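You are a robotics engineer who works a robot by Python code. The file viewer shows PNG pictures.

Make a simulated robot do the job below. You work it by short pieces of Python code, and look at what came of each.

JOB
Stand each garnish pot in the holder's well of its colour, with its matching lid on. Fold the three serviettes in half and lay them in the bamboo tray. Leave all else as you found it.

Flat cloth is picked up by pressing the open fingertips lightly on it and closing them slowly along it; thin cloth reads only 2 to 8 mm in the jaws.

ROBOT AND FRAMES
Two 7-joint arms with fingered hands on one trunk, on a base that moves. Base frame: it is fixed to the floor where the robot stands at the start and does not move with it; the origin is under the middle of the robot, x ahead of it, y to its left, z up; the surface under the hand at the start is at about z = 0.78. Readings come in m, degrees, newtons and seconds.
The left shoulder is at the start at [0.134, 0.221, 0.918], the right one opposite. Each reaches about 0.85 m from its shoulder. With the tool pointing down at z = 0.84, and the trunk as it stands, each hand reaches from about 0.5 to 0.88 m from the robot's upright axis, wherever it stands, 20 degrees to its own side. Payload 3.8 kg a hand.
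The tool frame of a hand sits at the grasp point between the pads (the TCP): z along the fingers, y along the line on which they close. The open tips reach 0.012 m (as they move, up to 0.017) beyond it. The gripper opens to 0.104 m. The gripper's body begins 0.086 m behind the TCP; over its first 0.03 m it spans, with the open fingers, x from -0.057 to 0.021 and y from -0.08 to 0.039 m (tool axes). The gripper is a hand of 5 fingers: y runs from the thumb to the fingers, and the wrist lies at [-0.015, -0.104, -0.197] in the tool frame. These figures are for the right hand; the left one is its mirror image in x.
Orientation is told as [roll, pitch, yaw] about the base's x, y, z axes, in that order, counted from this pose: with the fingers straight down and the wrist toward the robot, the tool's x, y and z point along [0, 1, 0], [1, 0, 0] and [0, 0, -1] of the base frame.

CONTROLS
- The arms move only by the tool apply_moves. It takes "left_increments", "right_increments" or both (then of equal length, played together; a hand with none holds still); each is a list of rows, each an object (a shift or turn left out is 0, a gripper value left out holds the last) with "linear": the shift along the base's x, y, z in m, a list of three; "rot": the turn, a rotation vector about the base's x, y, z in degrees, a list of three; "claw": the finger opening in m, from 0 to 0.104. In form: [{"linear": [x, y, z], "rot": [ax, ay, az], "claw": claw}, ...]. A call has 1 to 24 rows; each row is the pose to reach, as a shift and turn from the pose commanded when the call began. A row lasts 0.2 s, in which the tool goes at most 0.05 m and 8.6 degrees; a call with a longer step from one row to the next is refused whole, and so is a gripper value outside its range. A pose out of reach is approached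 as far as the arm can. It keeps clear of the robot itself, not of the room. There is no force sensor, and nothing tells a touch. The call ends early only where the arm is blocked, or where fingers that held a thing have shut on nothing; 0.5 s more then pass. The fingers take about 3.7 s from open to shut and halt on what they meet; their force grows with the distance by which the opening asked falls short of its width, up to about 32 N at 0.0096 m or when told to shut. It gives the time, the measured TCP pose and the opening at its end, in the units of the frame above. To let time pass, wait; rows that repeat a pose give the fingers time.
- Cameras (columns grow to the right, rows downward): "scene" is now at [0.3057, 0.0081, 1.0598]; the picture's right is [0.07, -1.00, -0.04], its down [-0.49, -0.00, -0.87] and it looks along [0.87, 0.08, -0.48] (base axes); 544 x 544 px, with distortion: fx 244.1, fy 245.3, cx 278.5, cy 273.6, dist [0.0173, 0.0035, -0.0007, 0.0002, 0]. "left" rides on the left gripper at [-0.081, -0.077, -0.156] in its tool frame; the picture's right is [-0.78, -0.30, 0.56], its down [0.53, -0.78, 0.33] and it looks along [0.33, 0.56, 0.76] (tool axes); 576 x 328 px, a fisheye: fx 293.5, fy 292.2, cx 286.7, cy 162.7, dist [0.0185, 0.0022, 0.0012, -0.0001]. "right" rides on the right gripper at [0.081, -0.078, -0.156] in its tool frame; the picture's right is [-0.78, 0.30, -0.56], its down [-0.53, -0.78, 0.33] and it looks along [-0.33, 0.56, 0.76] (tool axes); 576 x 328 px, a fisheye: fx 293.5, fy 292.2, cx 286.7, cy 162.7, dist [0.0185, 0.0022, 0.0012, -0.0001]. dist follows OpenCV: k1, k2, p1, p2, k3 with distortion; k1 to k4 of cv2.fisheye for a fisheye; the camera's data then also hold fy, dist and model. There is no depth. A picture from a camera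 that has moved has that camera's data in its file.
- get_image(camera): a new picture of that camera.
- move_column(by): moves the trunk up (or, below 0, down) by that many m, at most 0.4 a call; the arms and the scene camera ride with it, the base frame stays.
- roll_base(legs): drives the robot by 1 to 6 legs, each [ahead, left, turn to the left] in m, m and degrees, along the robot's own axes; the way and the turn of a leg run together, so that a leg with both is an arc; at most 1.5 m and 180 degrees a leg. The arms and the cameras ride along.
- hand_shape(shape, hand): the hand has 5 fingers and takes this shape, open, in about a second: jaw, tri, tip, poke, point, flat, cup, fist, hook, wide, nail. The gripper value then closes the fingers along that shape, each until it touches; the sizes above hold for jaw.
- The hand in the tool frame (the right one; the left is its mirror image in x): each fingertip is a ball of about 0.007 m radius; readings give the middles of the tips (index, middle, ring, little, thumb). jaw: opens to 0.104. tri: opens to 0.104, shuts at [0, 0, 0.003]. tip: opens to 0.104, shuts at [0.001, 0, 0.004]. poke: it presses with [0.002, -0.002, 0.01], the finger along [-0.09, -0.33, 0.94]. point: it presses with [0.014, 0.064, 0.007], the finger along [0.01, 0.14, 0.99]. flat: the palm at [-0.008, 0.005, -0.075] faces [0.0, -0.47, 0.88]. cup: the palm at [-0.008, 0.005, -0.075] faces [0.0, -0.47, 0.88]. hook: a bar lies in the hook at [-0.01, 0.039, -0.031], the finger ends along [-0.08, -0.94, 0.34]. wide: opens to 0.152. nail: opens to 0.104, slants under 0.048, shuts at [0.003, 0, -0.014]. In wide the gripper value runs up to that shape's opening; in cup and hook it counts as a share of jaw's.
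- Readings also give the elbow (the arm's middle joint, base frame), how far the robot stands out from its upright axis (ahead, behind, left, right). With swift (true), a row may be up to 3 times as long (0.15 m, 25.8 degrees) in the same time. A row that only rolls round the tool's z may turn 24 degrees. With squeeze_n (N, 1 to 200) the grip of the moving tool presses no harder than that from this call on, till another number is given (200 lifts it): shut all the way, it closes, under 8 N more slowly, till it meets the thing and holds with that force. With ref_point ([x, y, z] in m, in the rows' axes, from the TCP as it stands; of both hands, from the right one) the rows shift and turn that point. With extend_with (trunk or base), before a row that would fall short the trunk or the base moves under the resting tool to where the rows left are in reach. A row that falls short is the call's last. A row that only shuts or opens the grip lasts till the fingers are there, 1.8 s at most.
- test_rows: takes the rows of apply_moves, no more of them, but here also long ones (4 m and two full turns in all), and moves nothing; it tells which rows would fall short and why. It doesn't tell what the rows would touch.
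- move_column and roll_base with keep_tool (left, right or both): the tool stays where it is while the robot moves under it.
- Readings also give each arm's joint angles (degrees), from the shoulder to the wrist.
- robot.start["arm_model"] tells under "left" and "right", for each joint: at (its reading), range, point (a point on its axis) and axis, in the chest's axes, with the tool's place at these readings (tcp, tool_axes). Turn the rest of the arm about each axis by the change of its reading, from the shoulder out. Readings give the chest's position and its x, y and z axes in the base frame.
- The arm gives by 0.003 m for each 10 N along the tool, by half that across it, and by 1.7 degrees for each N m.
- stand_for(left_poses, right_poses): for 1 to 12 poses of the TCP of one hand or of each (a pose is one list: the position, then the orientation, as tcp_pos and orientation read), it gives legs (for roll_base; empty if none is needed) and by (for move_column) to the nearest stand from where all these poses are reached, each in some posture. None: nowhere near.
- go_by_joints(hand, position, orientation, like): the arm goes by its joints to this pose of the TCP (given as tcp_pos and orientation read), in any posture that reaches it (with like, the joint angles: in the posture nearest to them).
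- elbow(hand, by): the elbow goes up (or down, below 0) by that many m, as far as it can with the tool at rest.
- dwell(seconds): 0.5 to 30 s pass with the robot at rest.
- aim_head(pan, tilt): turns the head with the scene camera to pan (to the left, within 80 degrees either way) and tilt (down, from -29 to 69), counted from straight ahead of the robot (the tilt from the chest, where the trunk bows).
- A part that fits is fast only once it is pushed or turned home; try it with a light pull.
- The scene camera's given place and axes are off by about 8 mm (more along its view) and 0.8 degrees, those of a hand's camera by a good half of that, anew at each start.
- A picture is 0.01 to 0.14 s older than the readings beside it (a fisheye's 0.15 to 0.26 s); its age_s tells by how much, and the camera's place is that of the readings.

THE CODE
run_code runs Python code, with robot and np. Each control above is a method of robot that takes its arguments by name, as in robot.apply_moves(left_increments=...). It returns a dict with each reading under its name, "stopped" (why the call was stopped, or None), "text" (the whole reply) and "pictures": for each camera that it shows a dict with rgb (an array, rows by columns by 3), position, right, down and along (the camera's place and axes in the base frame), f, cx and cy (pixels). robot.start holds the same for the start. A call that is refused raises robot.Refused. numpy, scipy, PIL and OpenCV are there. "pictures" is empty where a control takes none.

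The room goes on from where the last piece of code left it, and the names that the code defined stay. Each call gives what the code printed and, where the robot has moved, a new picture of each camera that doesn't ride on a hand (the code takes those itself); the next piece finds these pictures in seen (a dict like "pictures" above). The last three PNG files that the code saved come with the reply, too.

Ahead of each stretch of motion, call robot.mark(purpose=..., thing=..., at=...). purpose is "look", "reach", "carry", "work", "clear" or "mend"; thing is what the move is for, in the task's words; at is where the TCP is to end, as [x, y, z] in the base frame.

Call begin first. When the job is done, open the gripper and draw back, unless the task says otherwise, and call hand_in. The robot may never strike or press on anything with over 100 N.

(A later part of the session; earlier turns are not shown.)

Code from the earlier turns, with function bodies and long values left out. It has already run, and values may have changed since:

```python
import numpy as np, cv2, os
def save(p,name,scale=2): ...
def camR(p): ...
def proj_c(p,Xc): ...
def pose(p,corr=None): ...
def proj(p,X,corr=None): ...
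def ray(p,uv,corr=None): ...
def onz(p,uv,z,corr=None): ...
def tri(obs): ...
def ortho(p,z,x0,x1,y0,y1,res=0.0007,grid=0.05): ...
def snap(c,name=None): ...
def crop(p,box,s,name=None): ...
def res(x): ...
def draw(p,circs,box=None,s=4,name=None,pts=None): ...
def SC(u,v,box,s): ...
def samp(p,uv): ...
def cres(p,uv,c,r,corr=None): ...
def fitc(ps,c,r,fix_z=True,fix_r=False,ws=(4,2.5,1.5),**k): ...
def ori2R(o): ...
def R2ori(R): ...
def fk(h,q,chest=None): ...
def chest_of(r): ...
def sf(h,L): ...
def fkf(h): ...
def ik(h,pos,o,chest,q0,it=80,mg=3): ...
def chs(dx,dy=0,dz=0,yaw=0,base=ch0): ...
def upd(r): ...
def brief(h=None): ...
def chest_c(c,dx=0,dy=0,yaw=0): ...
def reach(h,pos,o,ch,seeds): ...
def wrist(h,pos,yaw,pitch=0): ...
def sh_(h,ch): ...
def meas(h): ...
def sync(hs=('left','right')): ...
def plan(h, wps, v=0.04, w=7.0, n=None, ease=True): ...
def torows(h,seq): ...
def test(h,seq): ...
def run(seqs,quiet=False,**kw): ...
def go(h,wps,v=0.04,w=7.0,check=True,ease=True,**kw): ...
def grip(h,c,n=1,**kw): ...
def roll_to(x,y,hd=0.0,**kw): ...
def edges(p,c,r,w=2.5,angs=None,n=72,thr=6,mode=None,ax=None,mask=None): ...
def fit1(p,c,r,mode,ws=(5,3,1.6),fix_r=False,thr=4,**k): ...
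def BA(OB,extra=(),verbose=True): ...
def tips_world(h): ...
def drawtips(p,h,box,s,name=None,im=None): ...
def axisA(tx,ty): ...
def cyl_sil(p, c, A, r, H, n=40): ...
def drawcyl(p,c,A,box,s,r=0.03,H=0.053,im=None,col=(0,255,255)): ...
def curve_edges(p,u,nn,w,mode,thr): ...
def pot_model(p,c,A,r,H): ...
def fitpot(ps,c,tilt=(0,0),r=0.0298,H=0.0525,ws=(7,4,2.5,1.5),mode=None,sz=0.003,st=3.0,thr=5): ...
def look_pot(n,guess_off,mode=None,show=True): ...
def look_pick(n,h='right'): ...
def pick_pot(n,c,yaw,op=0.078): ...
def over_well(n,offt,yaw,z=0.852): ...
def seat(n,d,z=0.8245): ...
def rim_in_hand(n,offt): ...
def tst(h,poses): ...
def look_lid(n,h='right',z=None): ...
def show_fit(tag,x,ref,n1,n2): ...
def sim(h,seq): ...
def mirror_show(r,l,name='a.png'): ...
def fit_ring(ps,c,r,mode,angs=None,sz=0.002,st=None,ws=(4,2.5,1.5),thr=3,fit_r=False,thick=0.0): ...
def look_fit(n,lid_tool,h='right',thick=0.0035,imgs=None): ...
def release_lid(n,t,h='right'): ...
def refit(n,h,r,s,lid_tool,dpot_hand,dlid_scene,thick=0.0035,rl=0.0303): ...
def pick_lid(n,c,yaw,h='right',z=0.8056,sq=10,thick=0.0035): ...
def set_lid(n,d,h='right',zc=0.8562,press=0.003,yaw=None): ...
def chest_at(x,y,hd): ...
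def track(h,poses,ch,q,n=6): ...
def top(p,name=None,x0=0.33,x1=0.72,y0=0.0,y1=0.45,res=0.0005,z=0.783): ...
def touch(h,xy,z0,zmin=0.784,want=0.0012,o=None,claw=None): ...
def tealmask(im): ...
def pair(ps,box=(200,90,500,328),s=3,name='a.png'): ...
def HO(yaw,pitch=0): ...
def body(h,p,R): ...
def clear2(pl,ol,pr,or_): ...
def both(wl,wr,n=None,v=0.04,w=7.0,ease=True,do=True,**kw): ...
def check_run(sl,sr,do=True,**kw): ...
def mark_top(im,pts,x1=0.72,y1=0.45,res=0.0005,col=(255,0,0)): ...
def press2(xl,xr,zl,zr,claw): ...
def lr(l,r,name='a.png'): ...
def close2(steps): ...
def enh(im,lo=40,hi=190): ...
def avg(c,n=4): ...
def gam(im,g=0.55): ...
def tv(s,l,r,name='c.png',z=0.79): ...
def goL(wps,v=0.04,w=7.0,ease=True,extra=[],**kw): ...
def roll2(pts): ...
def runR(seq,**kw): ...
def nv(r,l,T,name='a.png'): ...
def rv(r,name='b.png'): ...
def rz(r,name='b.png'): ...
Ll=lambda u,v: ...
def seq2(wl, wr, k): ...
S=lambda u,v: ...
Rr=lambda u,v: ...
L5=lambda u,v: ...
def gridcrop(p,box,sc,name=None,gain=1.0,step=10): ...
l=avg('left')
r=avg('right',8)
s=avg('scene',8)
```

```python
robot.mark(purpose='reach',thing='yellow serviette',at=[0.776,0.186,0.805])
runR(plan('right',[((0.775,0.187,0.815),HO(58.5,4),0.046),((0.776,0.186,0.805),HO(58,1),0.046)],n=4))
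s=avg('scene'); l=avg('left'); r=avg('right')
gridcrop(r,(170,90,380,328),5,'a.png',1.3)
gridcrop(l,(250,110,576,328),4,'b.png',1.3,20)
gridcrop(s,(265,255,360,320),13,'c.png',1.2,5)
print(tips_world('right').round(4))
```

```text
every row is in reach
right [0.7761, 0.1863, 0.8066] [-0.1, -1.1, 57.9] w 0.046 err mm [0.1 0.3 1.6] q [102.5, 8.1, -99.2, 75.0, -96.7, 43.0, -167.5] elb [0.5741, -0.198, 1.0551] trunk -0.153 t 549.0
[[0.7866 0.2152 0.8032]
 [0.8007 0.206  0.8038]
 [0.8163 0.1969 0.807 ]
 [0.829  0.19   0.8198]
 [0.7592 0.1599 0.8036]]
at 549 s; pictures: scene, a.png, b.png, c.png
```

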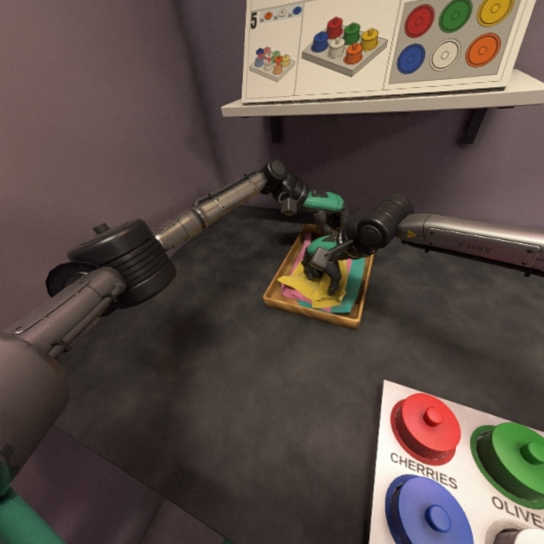

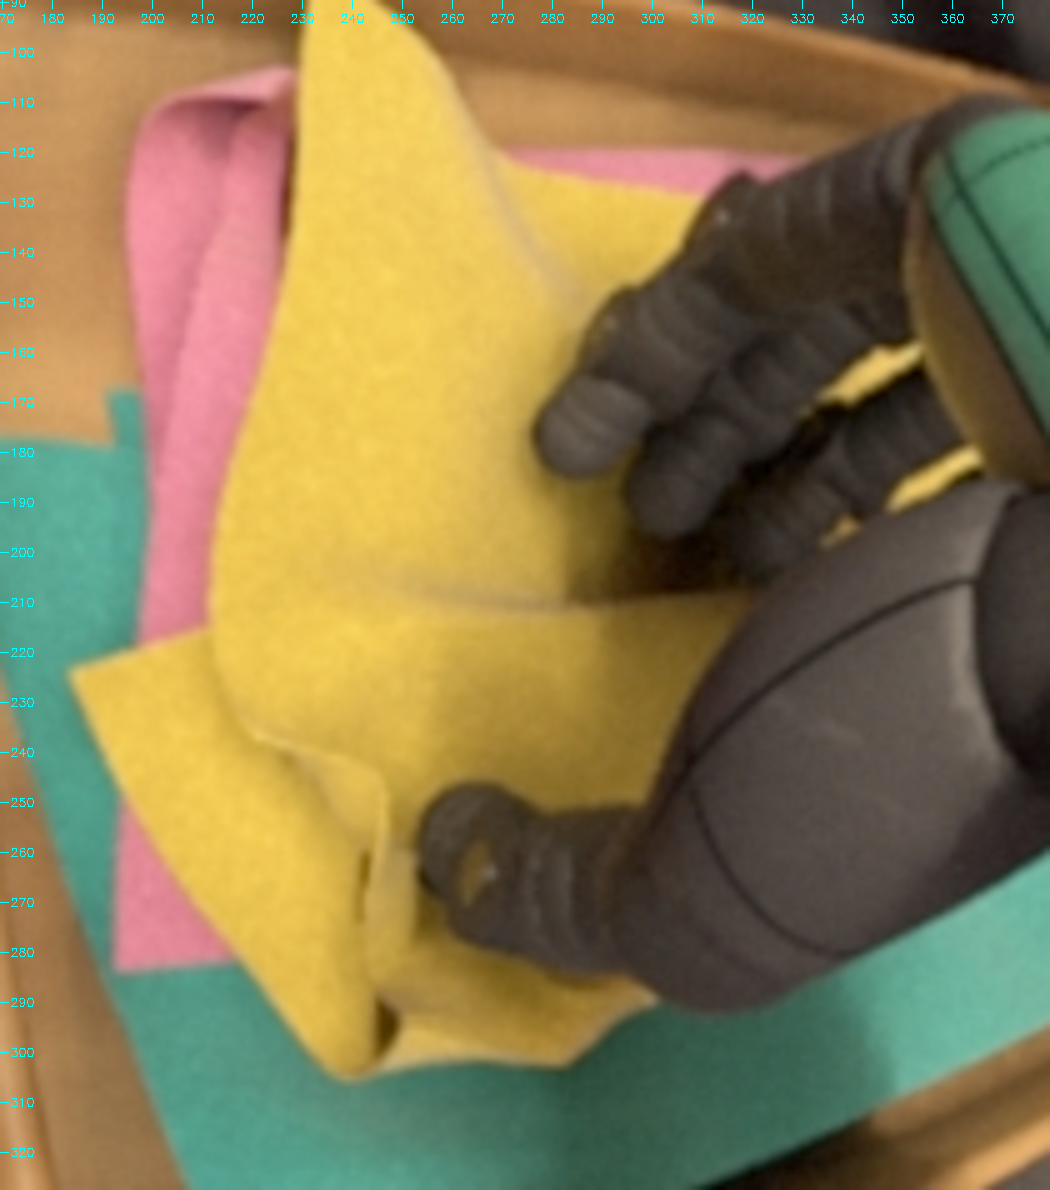

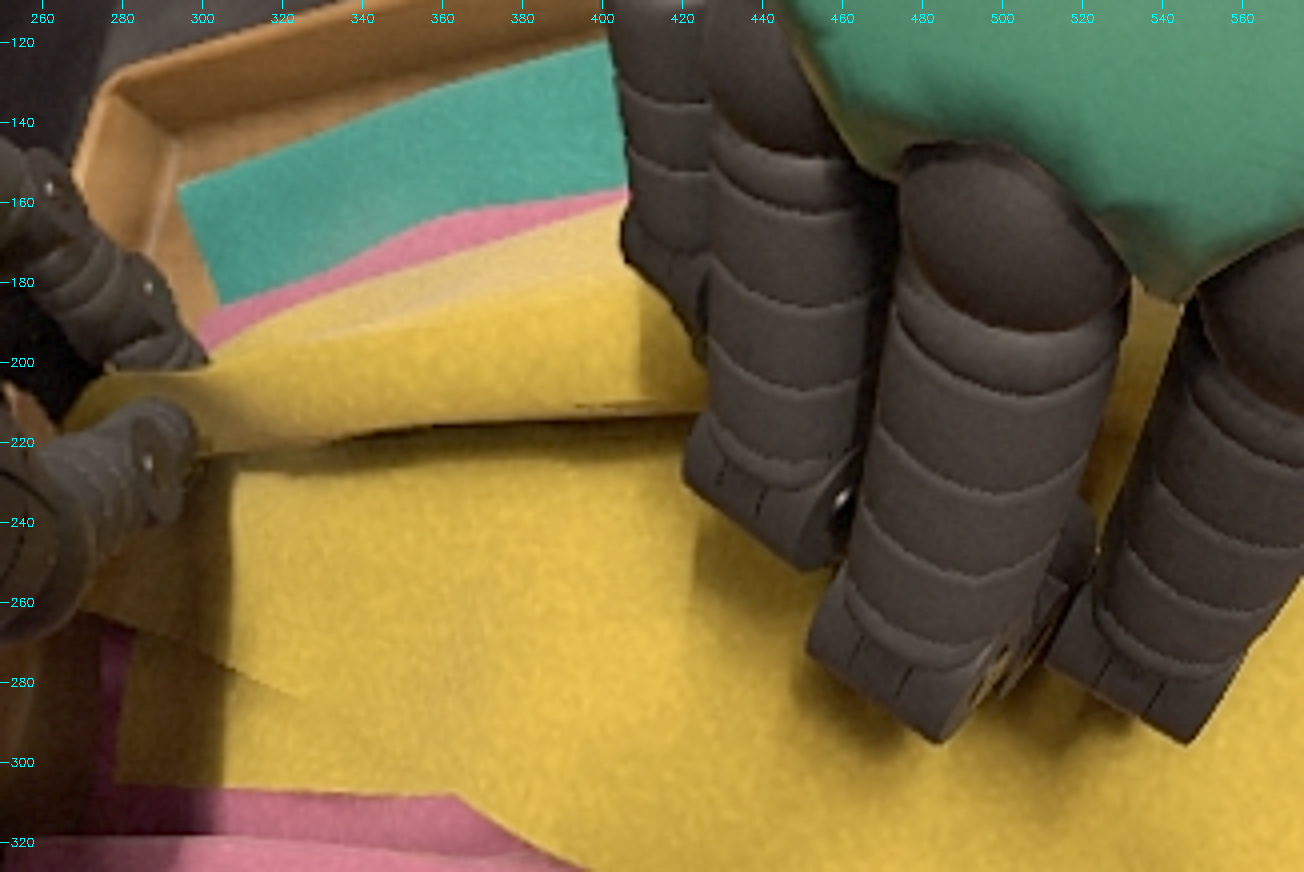

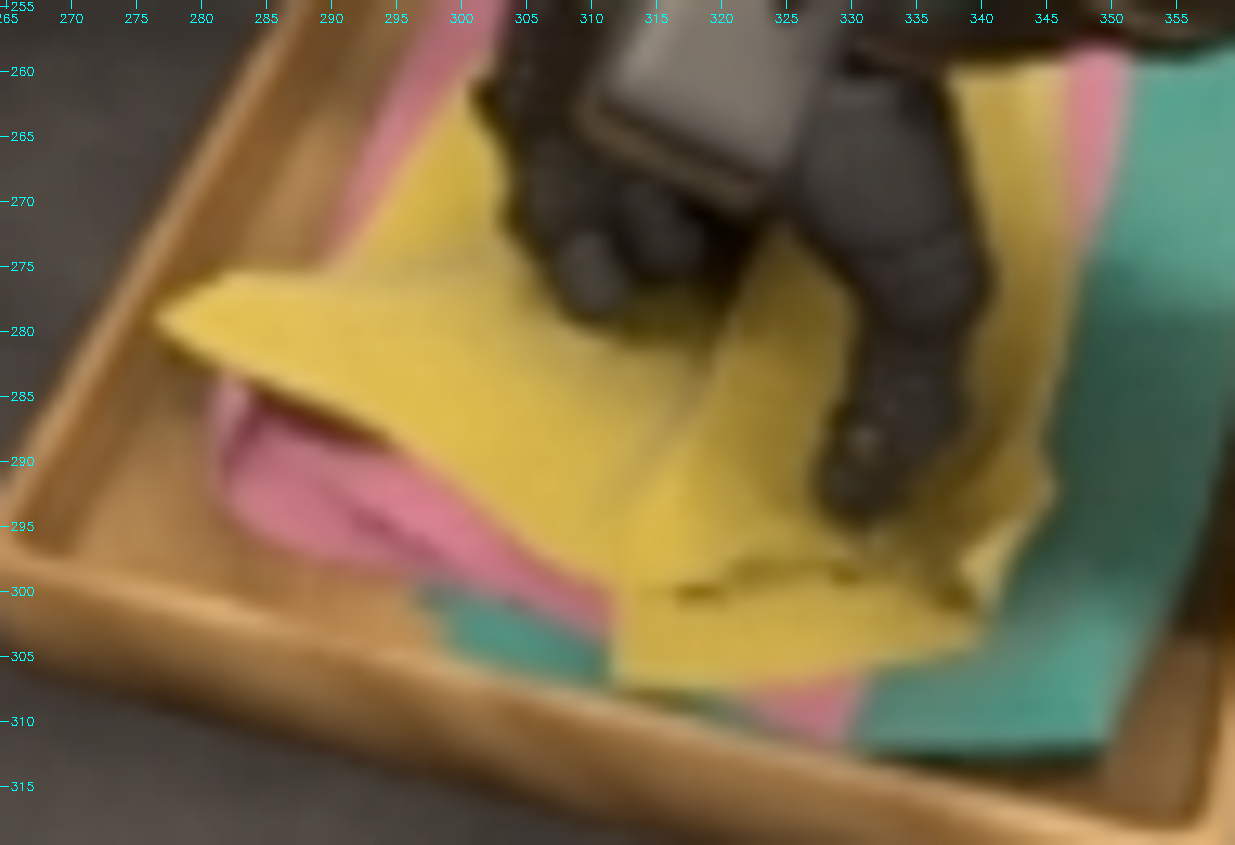

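```python
robot.mark(purpose='reach',thing='yellow serviette',at=[0.775,0.184,0.8035])
Rr=ori2R(HO(58,0.5))
runR([(np.array([0.776,0.186,0.8035]),Rr,0.042)]+[(np.array([0.776,0.186,0.8035])-np.array([0.53,0.848,0])*0.003*k/4,Rr,0.042-0.006*k) for k in range(1,5)])
s=avg('scene'); l=avg('left'); r=avg('right')
gridcrop(r,(170,70,380,328),4.5,'a.png',1.3)
gridcrop(l,(250,110,576,328),4,'b.png',1.3,20)
gridcrop(s,(265,255,360,320),13,'c.png',1.2,5)
print(tips_world('right').round(4))
```

```text
every row is in reach
right [0.7746, 0.1844, 0.8044] [0.1, -0.7, 57.8] w 0.0138 err mm [0.2 0.9 0.9] q [102.4, 8.3, -99.3, 75.1, -96.4, 43.4, -167.6] elb [0.5741, -0.1993, 1.0538] trunk -0.153 t 550.8
[[0.7744 0.1957 0.802 ]
 [0.7918 0.1901 0.8017]
 [0.8042 0.1787 0.8032]
 [0.8175 0.1722 0.8162]
 [0.7709 0.1807 0.8033]]
at 551 s; pictures: scene, a.png, b.png, c.png
```

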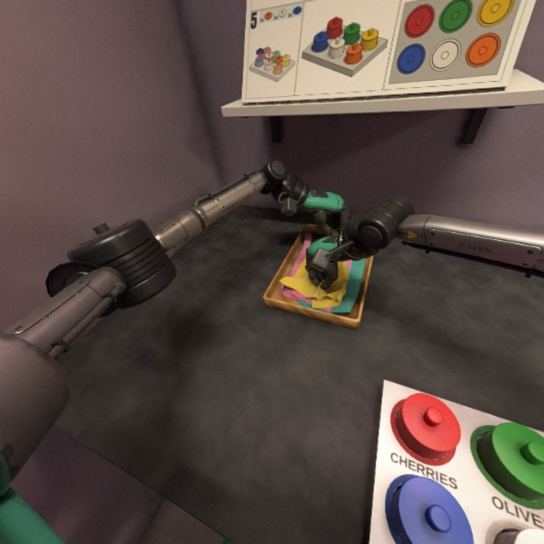

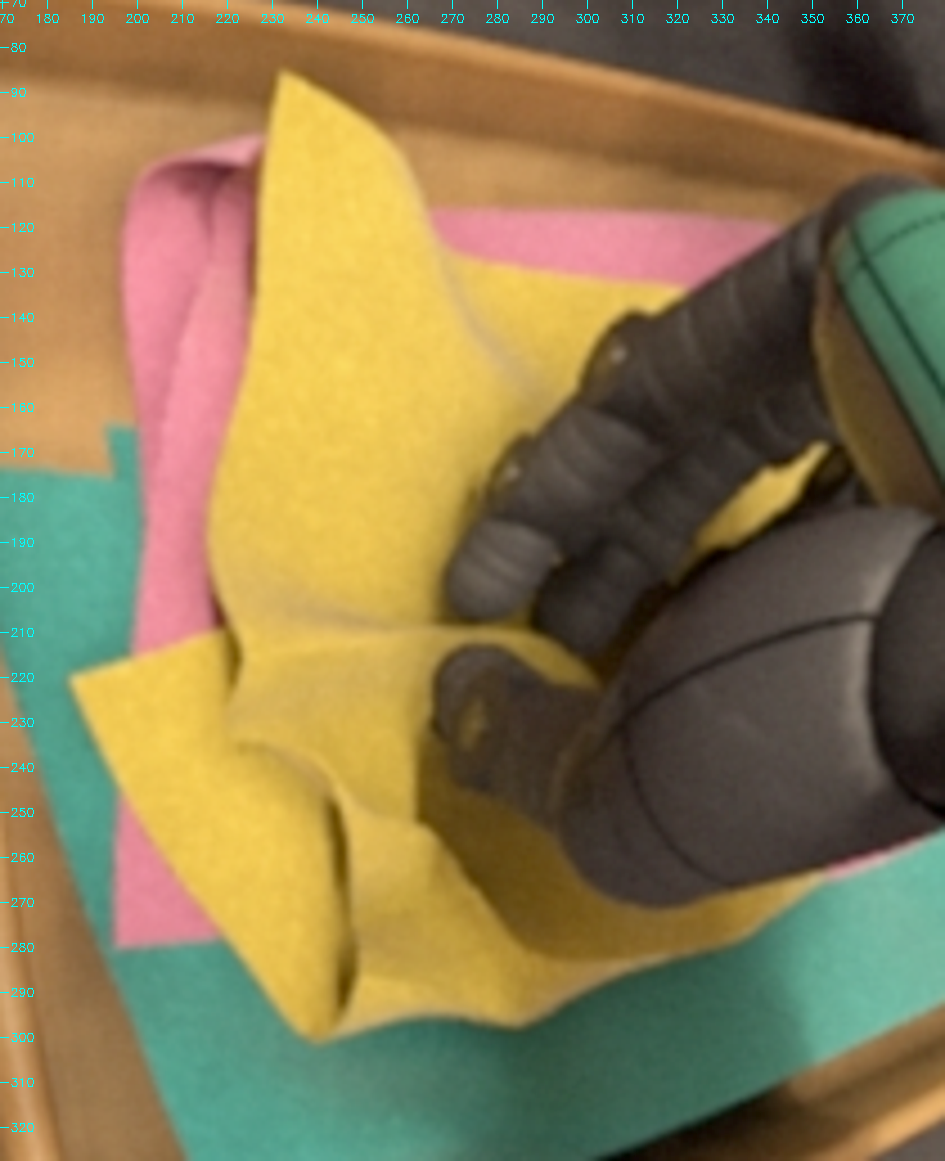

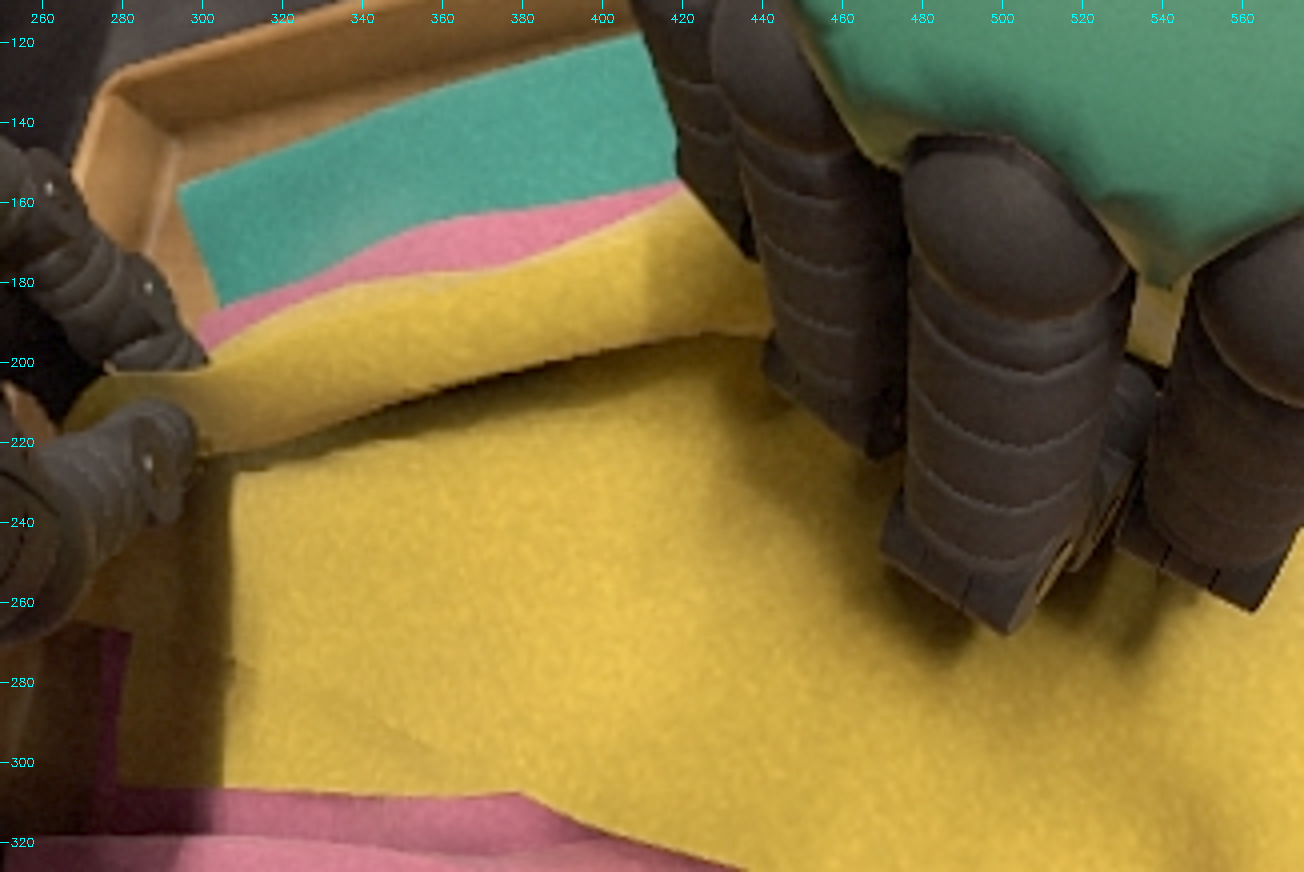

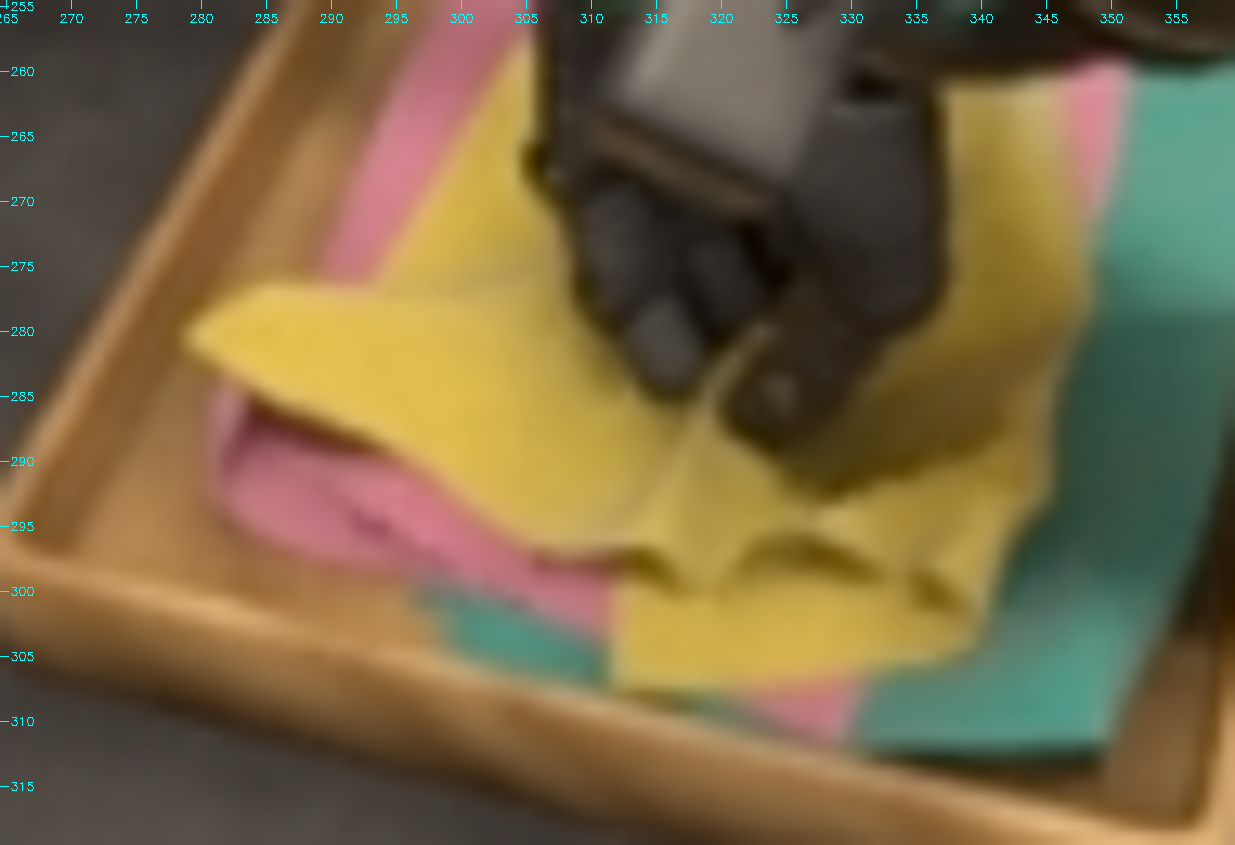

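```python
grip('right',0.0,n=1,squeeze_n=15)
robot.mark(purpose='carry',thing='yellow serviette',at=[0.768,0.205,0.835])
both([((0.927,0.205,0.835),HO(-60,17))],[((0.773,0.188,0.815),HO(58,4)),((0.768,0.205,0.835),HO(58,12))],n=5)
s=avg('scene'); l=avg('left'); r=avg('right')
tv(s,l,r)
gridcrop(r,(150,70,380,328),4.5,'a.png',1.3)
gridcrop(l,(230,100,576,328),4,'b.png',1.3,20)
```

```text
right [0.7741, 0.1838, 0.8045] [0.1, -0.7, 57.8] w 0.0075 err mm [-0.3  0.3  1. ] q [102.4, 8.5, -99.3, 75.3, -96.5, 43.3, -167.5] elb [0.574, -0.2001, 1.0551] trunk -0.153 t 552.0
rows 5 hand gap, shelf gap [0.024 0.043] elbow y 0.401 ['every row is in reach']
left [0.9257, 0.2047, 0.8353] [-0.2, -16.8, -59.9] w 0.0037 err mm [-1.3 -0.3  0.3] q [85.7, 33.4, -65.0, 49.6, 113.7, -57.5, -60.1] elb [0.5339, 0.395, 0.9979] trunk -0.153 t 553.5
right [0.7677, 0.2048, 0.8361] [-0.1, -12.1, 57.9] w 0.0059 err mm [-0.3 -0.2  1.1] q [103.0, 12.8, -98.6, 84.5, -108.3, 34.3, -155.8] elb [0.572, -0.222, 1.058] trunk -0.153 t 553.5
at 554 s; pictures: scene, c.png, a.png, b.png
```

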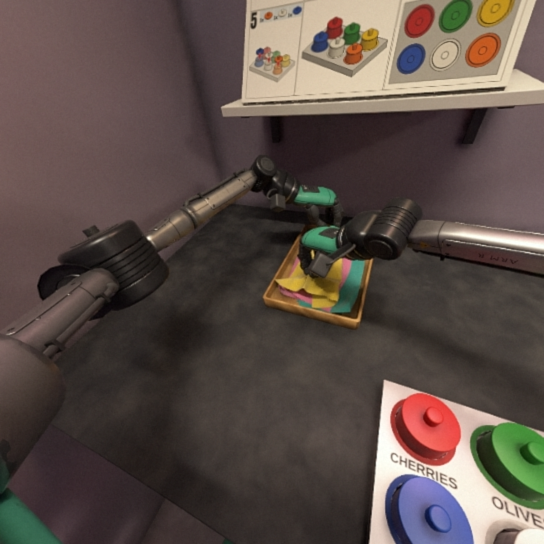

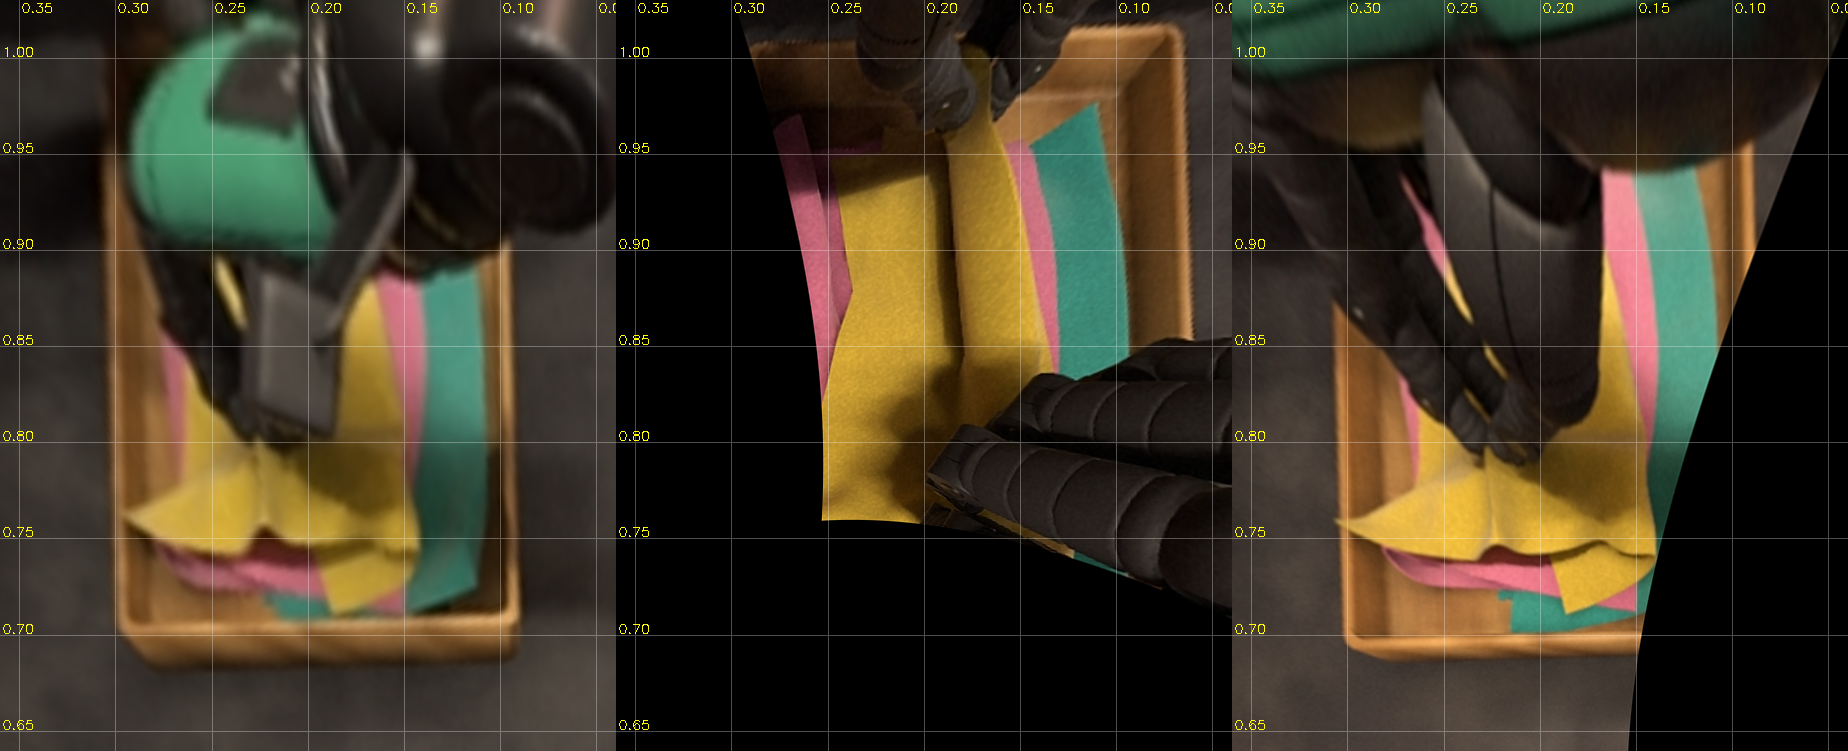

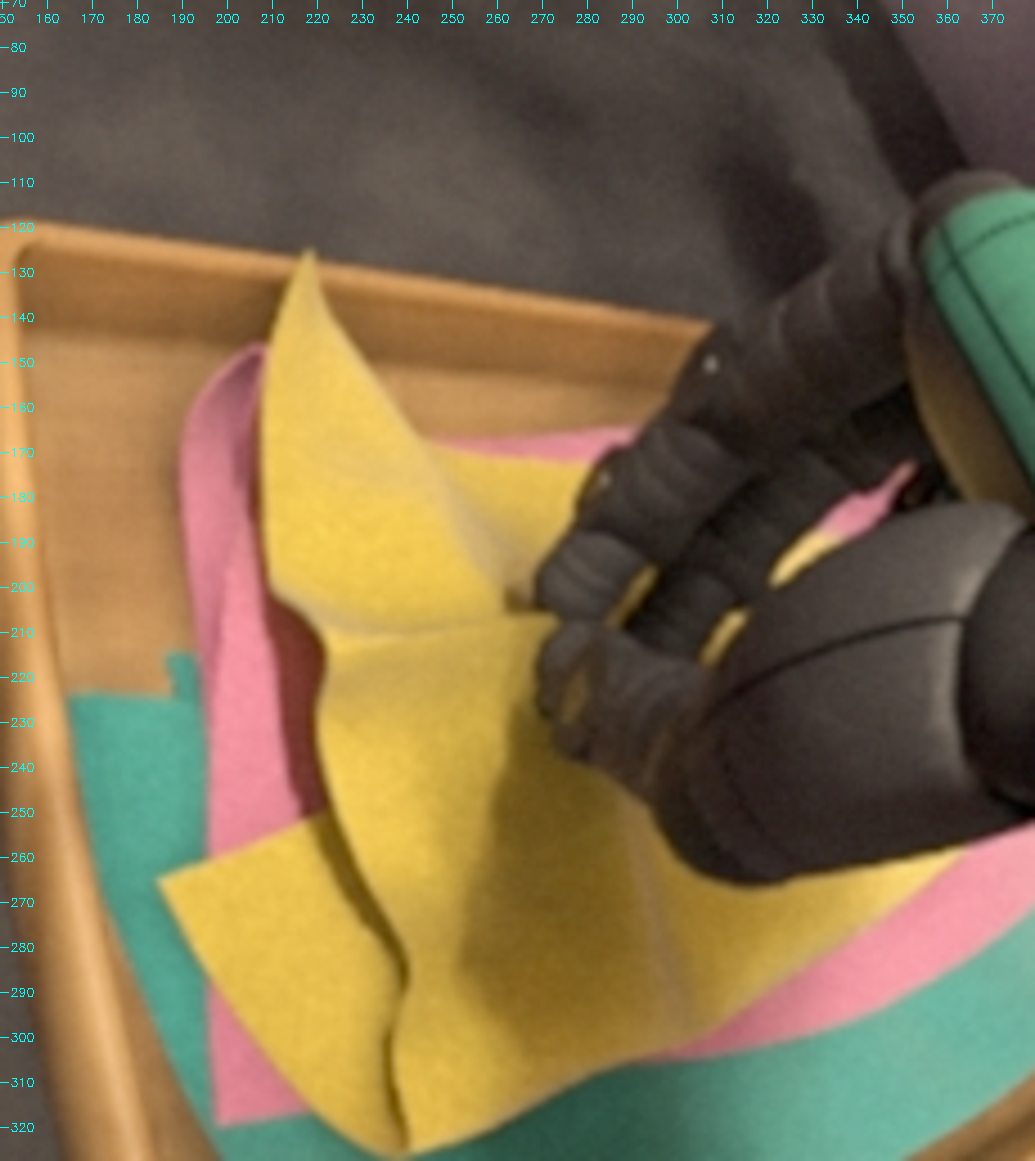

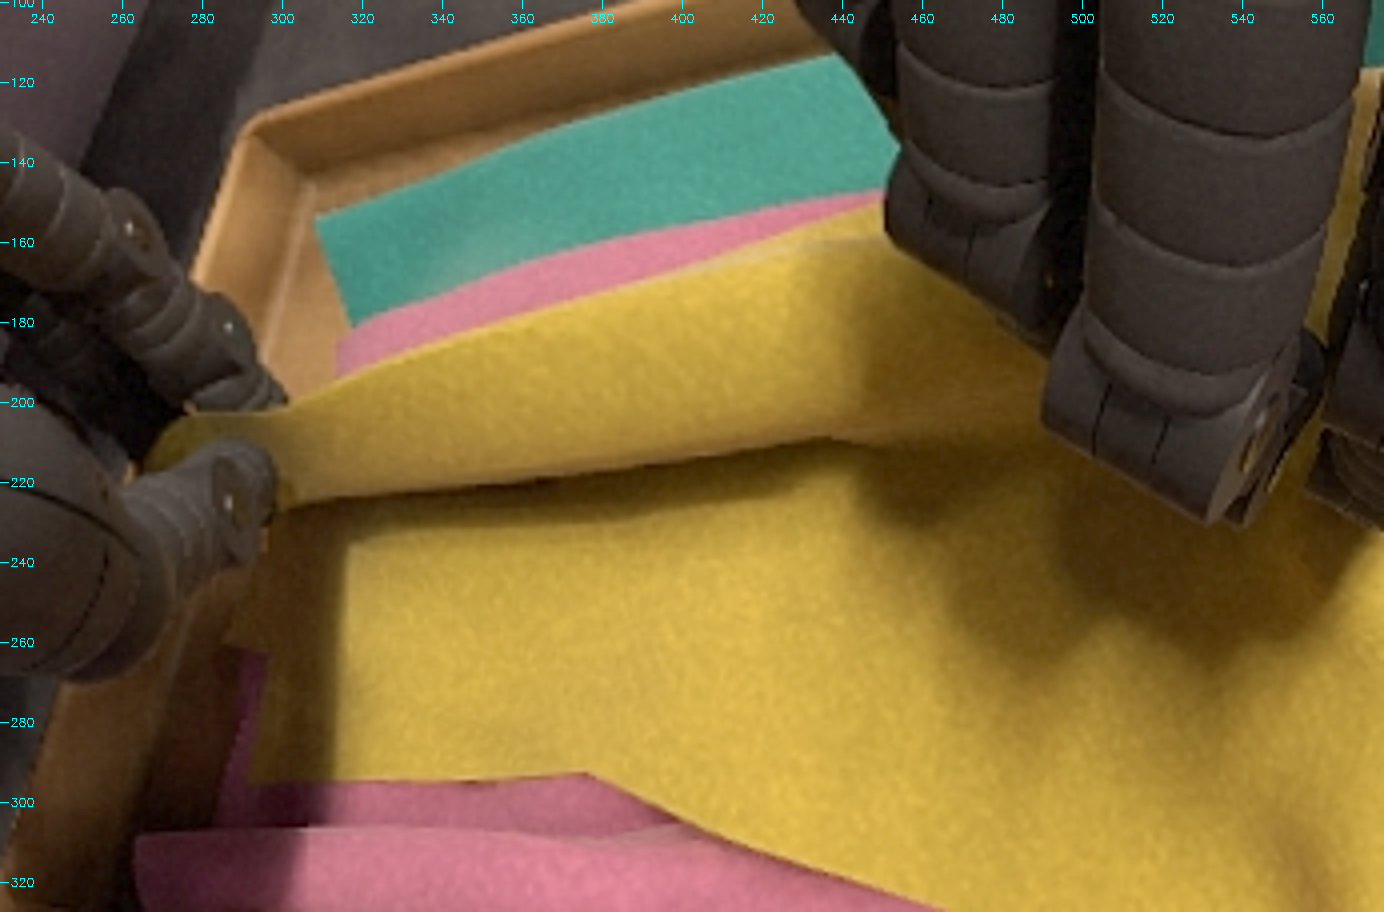

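```python
robot.mark(purpose='carry',thing='yellow serviette',at=[0.771,0.265,0.943])
both([((0.927,0.225,0.872),HO(-60,24)),((0.926,0.265,0.922),HO(-60,33))],[((0.771,0.225,0.882),HO(58,14)),((0.771,0.265,0.943),HO(57,16))],v=0.018)
s=avg('scene'); l=avg('left'); r=avg('right')
gridcrop(s,(255,185,375,330),8,'c.png',1.2,10)
gridcrop(r,(100,70,400,328),4,'a.png',1.3,20)
gridcrop(l,(200,80,576,328),3.5,'b.png',1.3,20)
```

```text
rows 8 hand gap, shelf gap [0.024 0.023] elbow y 0.442 ['every row is in reach']
left [0.9252, 0.2648, 0.922] [0.0, -33.0, -59.8] w 0.0037 err mm [-0.8 -0.2  0. ] q [83.9, 41.5, -54.1, 50.7, 127.0, -61.9, -69.9] elb [0.5111, 0.4331, 1.003] trunk -0.153 t 555.7
right [0.7709, 0.2655, 0.9434] [0.1, -15.8, 57.1] w 0.0058 err mm [-0.1  0.5  0.4] q [111.1, 3.9, -92.6, 76.8, -101.5, 39.4, -155.6] elb [0.572, -0.176, 1.1028] trunk -0.153 t 555.7
at 557 s; pictures: scene, c.png, a.png, b.png
```

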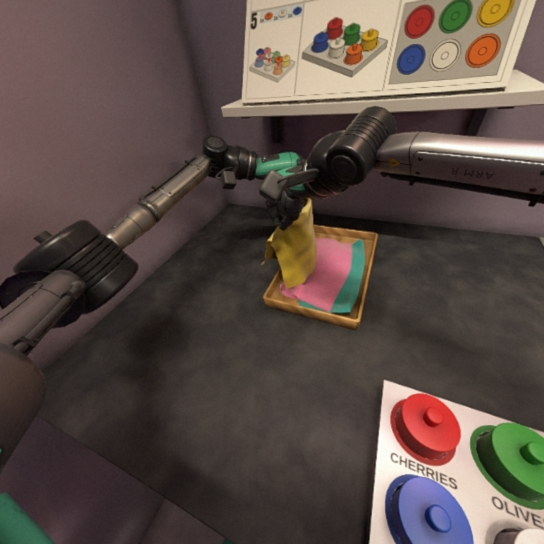

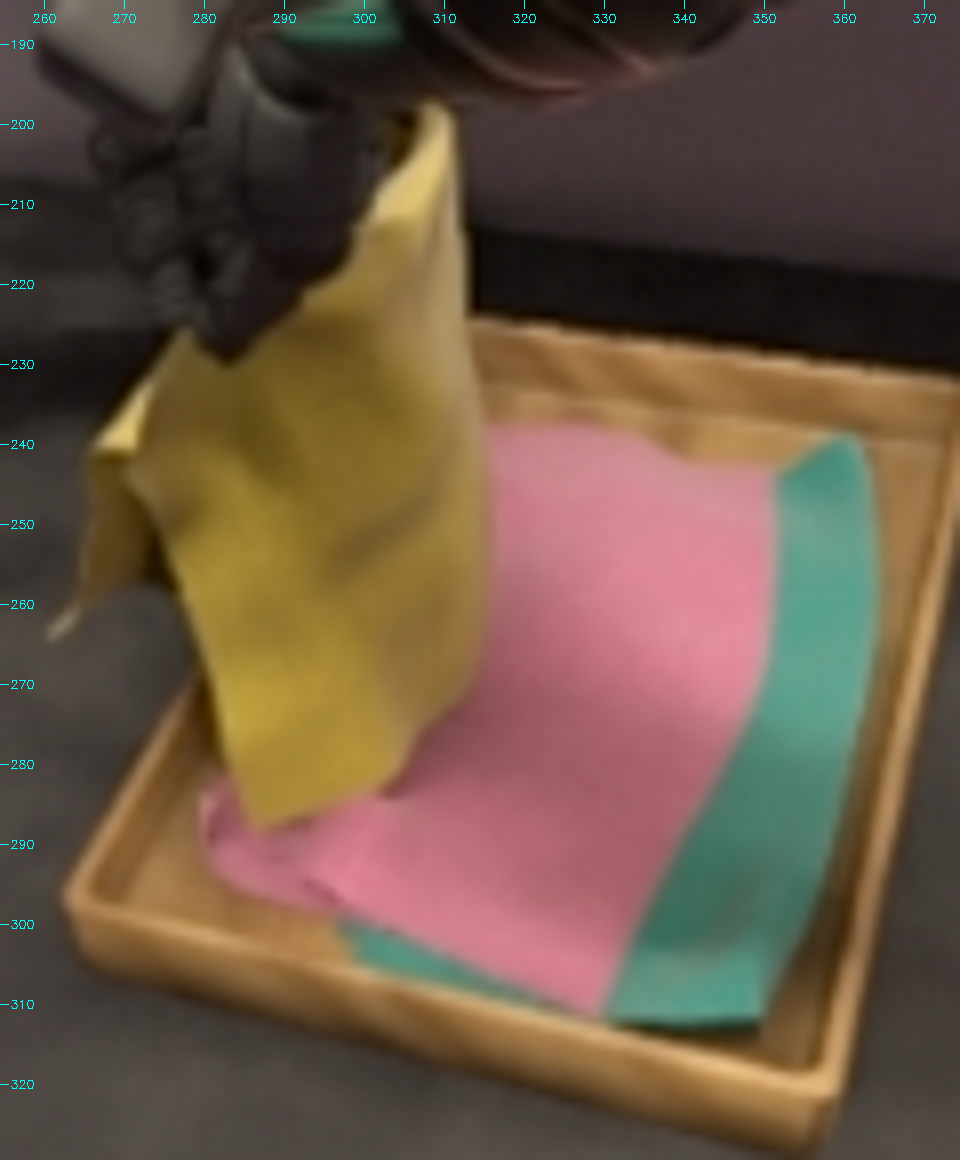

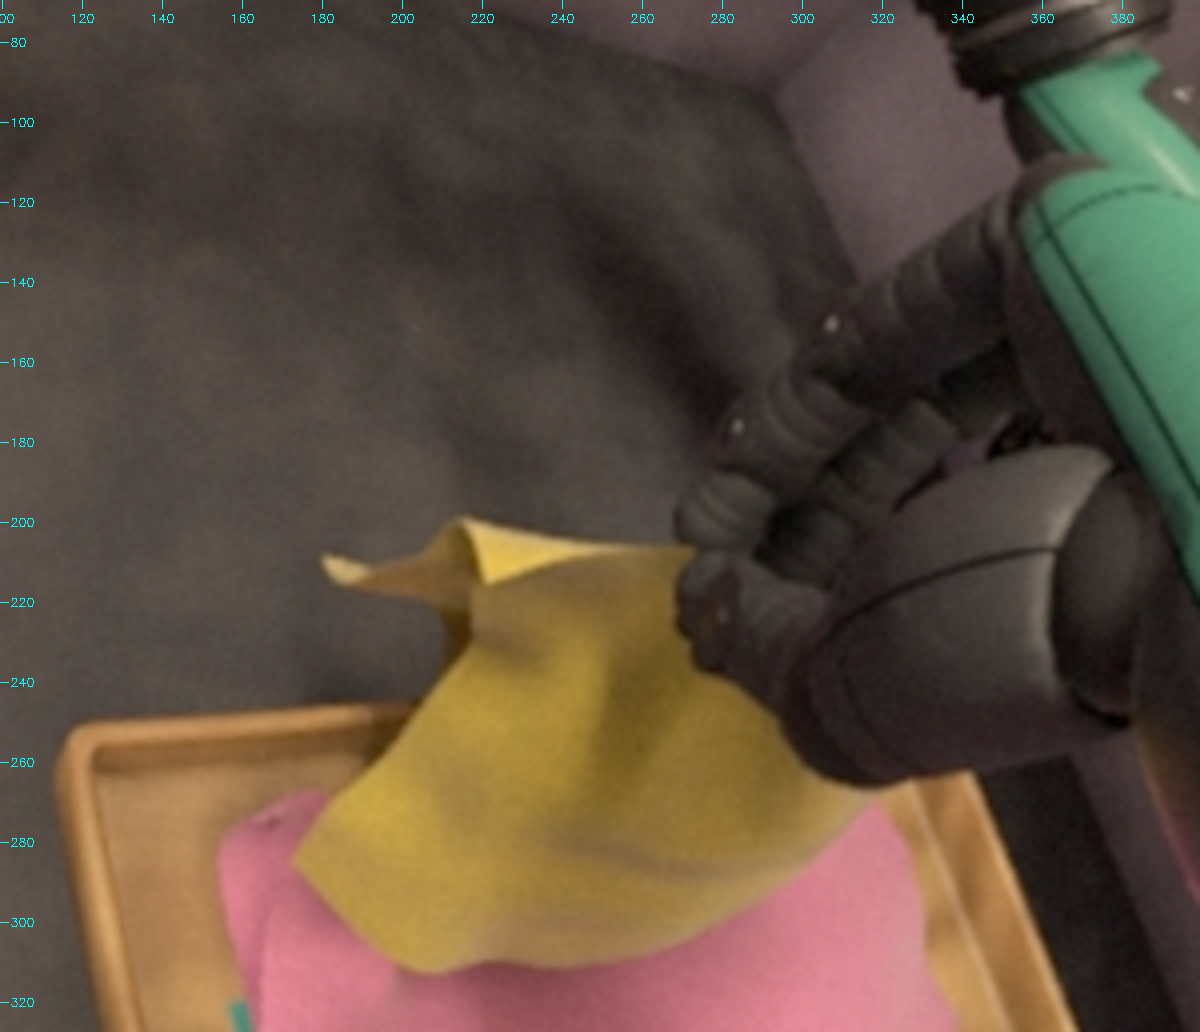

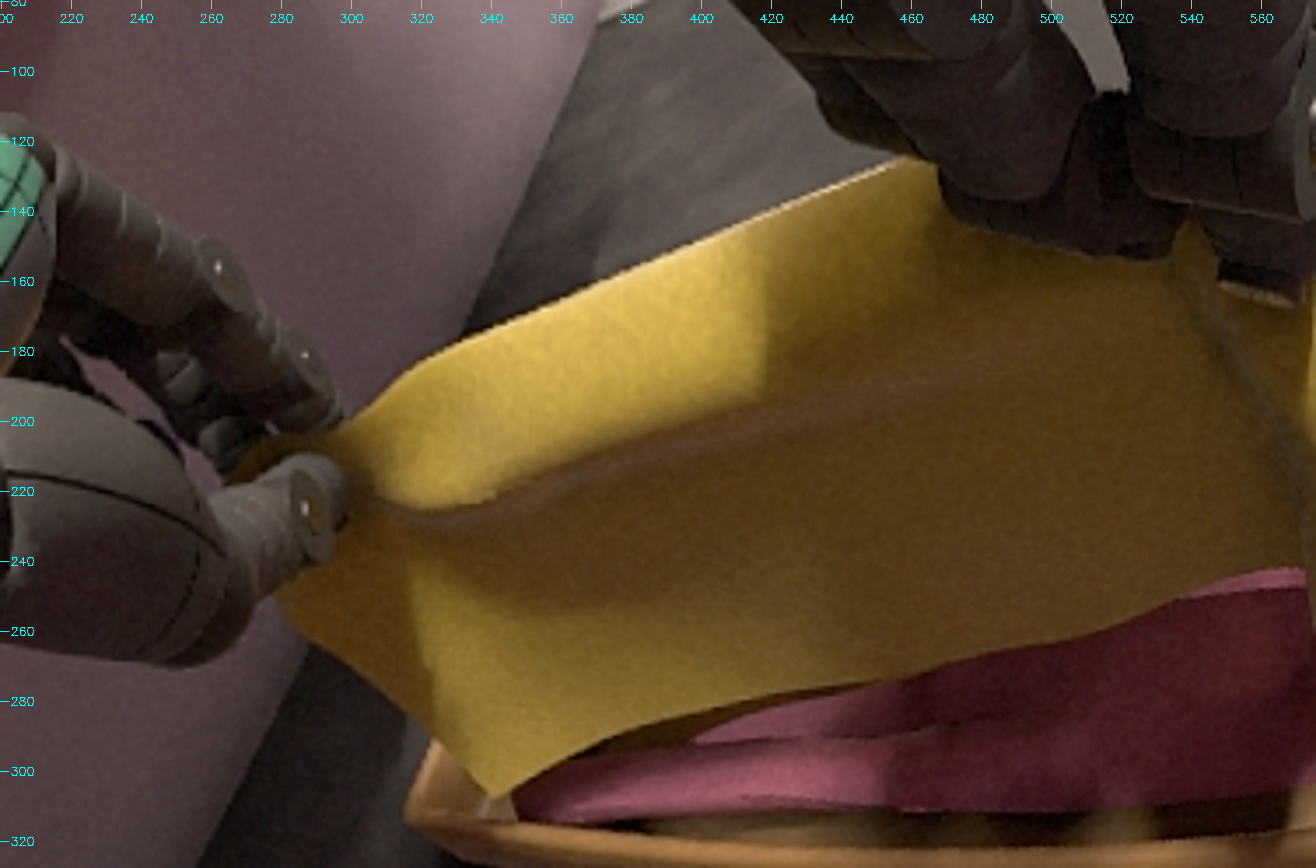

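```python
for nm,a,b in [('NR',(173,284),(287,288)),('bulge',(207,313),(303.5,283)),('NL',(180,209),(261,264)),('ridge end',(216,199),(266.5,240))]:
    print(nm,tri([(r,a),(s,b)]))
for z in (0.79,0.80,0.81):
    print(z,'scene',onz(s,[(287,288),(303.5,283),(307,276),(313.5,270),(316,260)],z).round(3).tolist())
    print('  right',onz(r,[(173,284),(207,313),(222,310),(245,311),(270,305),(295,289)],z).round(3).tolist())
    print('  left',onz(l,[(372,294),(397,291),(420,283),(450,274)],z).round(3).tolist())
for y in (0.26,0.275,0.29):
    t,v=ray(l,[(341,307),(400,282),(470,269),(540,249)]); print(y,(t+v*((y-t[1])/v[:,1])[:,None]).round(3).tolist())
print(l['position'])
gridcrop(l,(300,240,480,328),7,'b.png',1.8,20)
```

```text
NR (array([0.7441, 0.2567, 0.7909]), [[0.4, 0.5], [-0.3, 0.0]])
bulge (array([0.7702, 0.224 , 0.7933]), [[-1.4, -1.1], [0.7, -0.3]])
NL (array([0.7398, 0.3109, 0.852 ]), [[0.2, 0.6], [-0.3, -0.0]])
ridge end (array([0.7319, 0.2835, 0.9254]), [[0.6, 1.4], [-0.5, -0.1]])
0.79 scene [[0.745, 0.256, 0.79], [0.772, 0.226, 0.79], [0.796, 0.226, 0.79], [0.821, 0.218, 0.79], [0.858, 0.224, 0.79]]
  right [[0.744, 0.257, 0.79], [0.773, 0.223, 0.79], [0.791, 0.223, 0.79], [0.818, 0.216, 0.79], [0.853, 0.215, 0.79], [0.899, 0.226, 0.79]]
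  left [[0.941, 0.253, 0.79], [0.915, 0.248, 0.79], [0.894, 0.24, 0.79], [0.867, 0.231, 0.79]]
0.8 scene [[0.737, 0.252, 0.8], [0.763, 0.223, 0.8], [0.786, 0.223, 0.8], [0.81, 0.215, 0.8], [0.847, 0.221, 0.8]]
  right [[0.74, 0.256, 0.8], [0.768, 0.222, 0.8], [0.785, 0.222, 0.8], [0.811, 0.216, 0.8], [0.846, 0.215, 0.8], [0.89, 0.225, 0.8]]
  left [[0.933, 0.257, 0.8], [0.909, 0.253, 0.8], [0.889, 0.245, 0.8], [0.863, 0.237, 0.8]]
0.81 scene [[0.728, 0.248, 0.81], [0.753, 0.219, 0.81], [0.777, 0.219, 0.81], [0.8, 0.212, 0.81], [0.835, 0.217, 0.81]]
  right [[0.736, 0.254, 0.81], [0.763, 0.222, 0.81], [0.78, 0.222, 0.81], [0.805, 0.215, 0.81], [0.838, 0.215, 0.81], [0.881, 0.225, 0.81]]
  left [[0.926, 0.262, 0.81], [0.903, 0.258, 0.81], [0.884, 0.25, 0.81], [0.859, 0.242, 0.81]]
0.26 [[0.994, 0.26, 0.764], [0.889, 0.26, 0.831], [0.832, 0.26, 0.847], [0.787, 0.26, 0.861]]
0.275 [[0.959, 0.275, 0.804], [0.872, 0.275, 0.86], [0.823, 0.275, 0.874], [0.786, 0.275, 0.886]]
0.29 [[0.924, 0.29, 0.844], [0.854, 0.29, 0.889], [0.815, 0.29, 0.9], [0.785, 0.29, 0.91]]
[0.7797 0.3537 1.0098]
at 557 s; pictures: b.png
```

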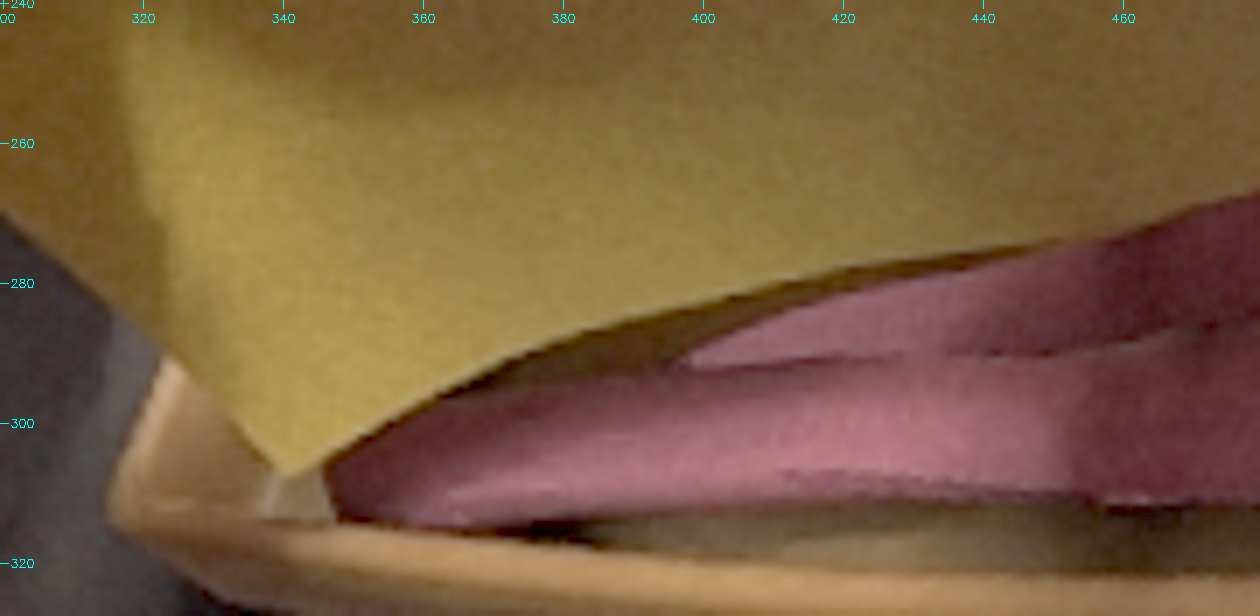

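```python
robot.mark(purpose='carry',thing='yellow serviette',at=[0.772,0.287,0.951])
both([((0.925,0.270,0.922),HO(-60,33))],[((0.772,0.287,0.951),HO(57,17))],n=3)
s=avg('scene'); l=avg('left'); r=avg('right')
gridcrop(s,(245,185,375,330),8,'c.png',1.2,10)
gridcrop(r,(100,150,400,328),4,'a.png',1.3,20)
gridcrop(l,(260,180,576,328),4,'b.png',1.6,20)
```

```text
rows 3 hand gap, shelf gap [0.016 0.024] elbow y 0.443 ['every row is in reach']
left [0.924, 0.2698, 0.9224] [0.0, -33.0, -59.8] w 0.0037 err mm [-1.  -0.2  0.4] q [83.9, 41.8, -53.8, 50.3, 127.1, -62.5, -70.1] elb [0.5109, 0.4339, 1.0039] trunk -0.153 t 557.7
right [0.7716, 0.2872, 0.9514] [-0.2, -17.0, 57.3] w 0.0058 err mm [-0.4  0.2  0.4] q [111.4, 0.1, -92.1, 73.0, -101.9, 39.0, -155.5] elb [0.5711, -0.157, 1.1039] trunk -0.153 t 557.7
at 558 s; pictures: scene, c.png, a.png, b.png
```

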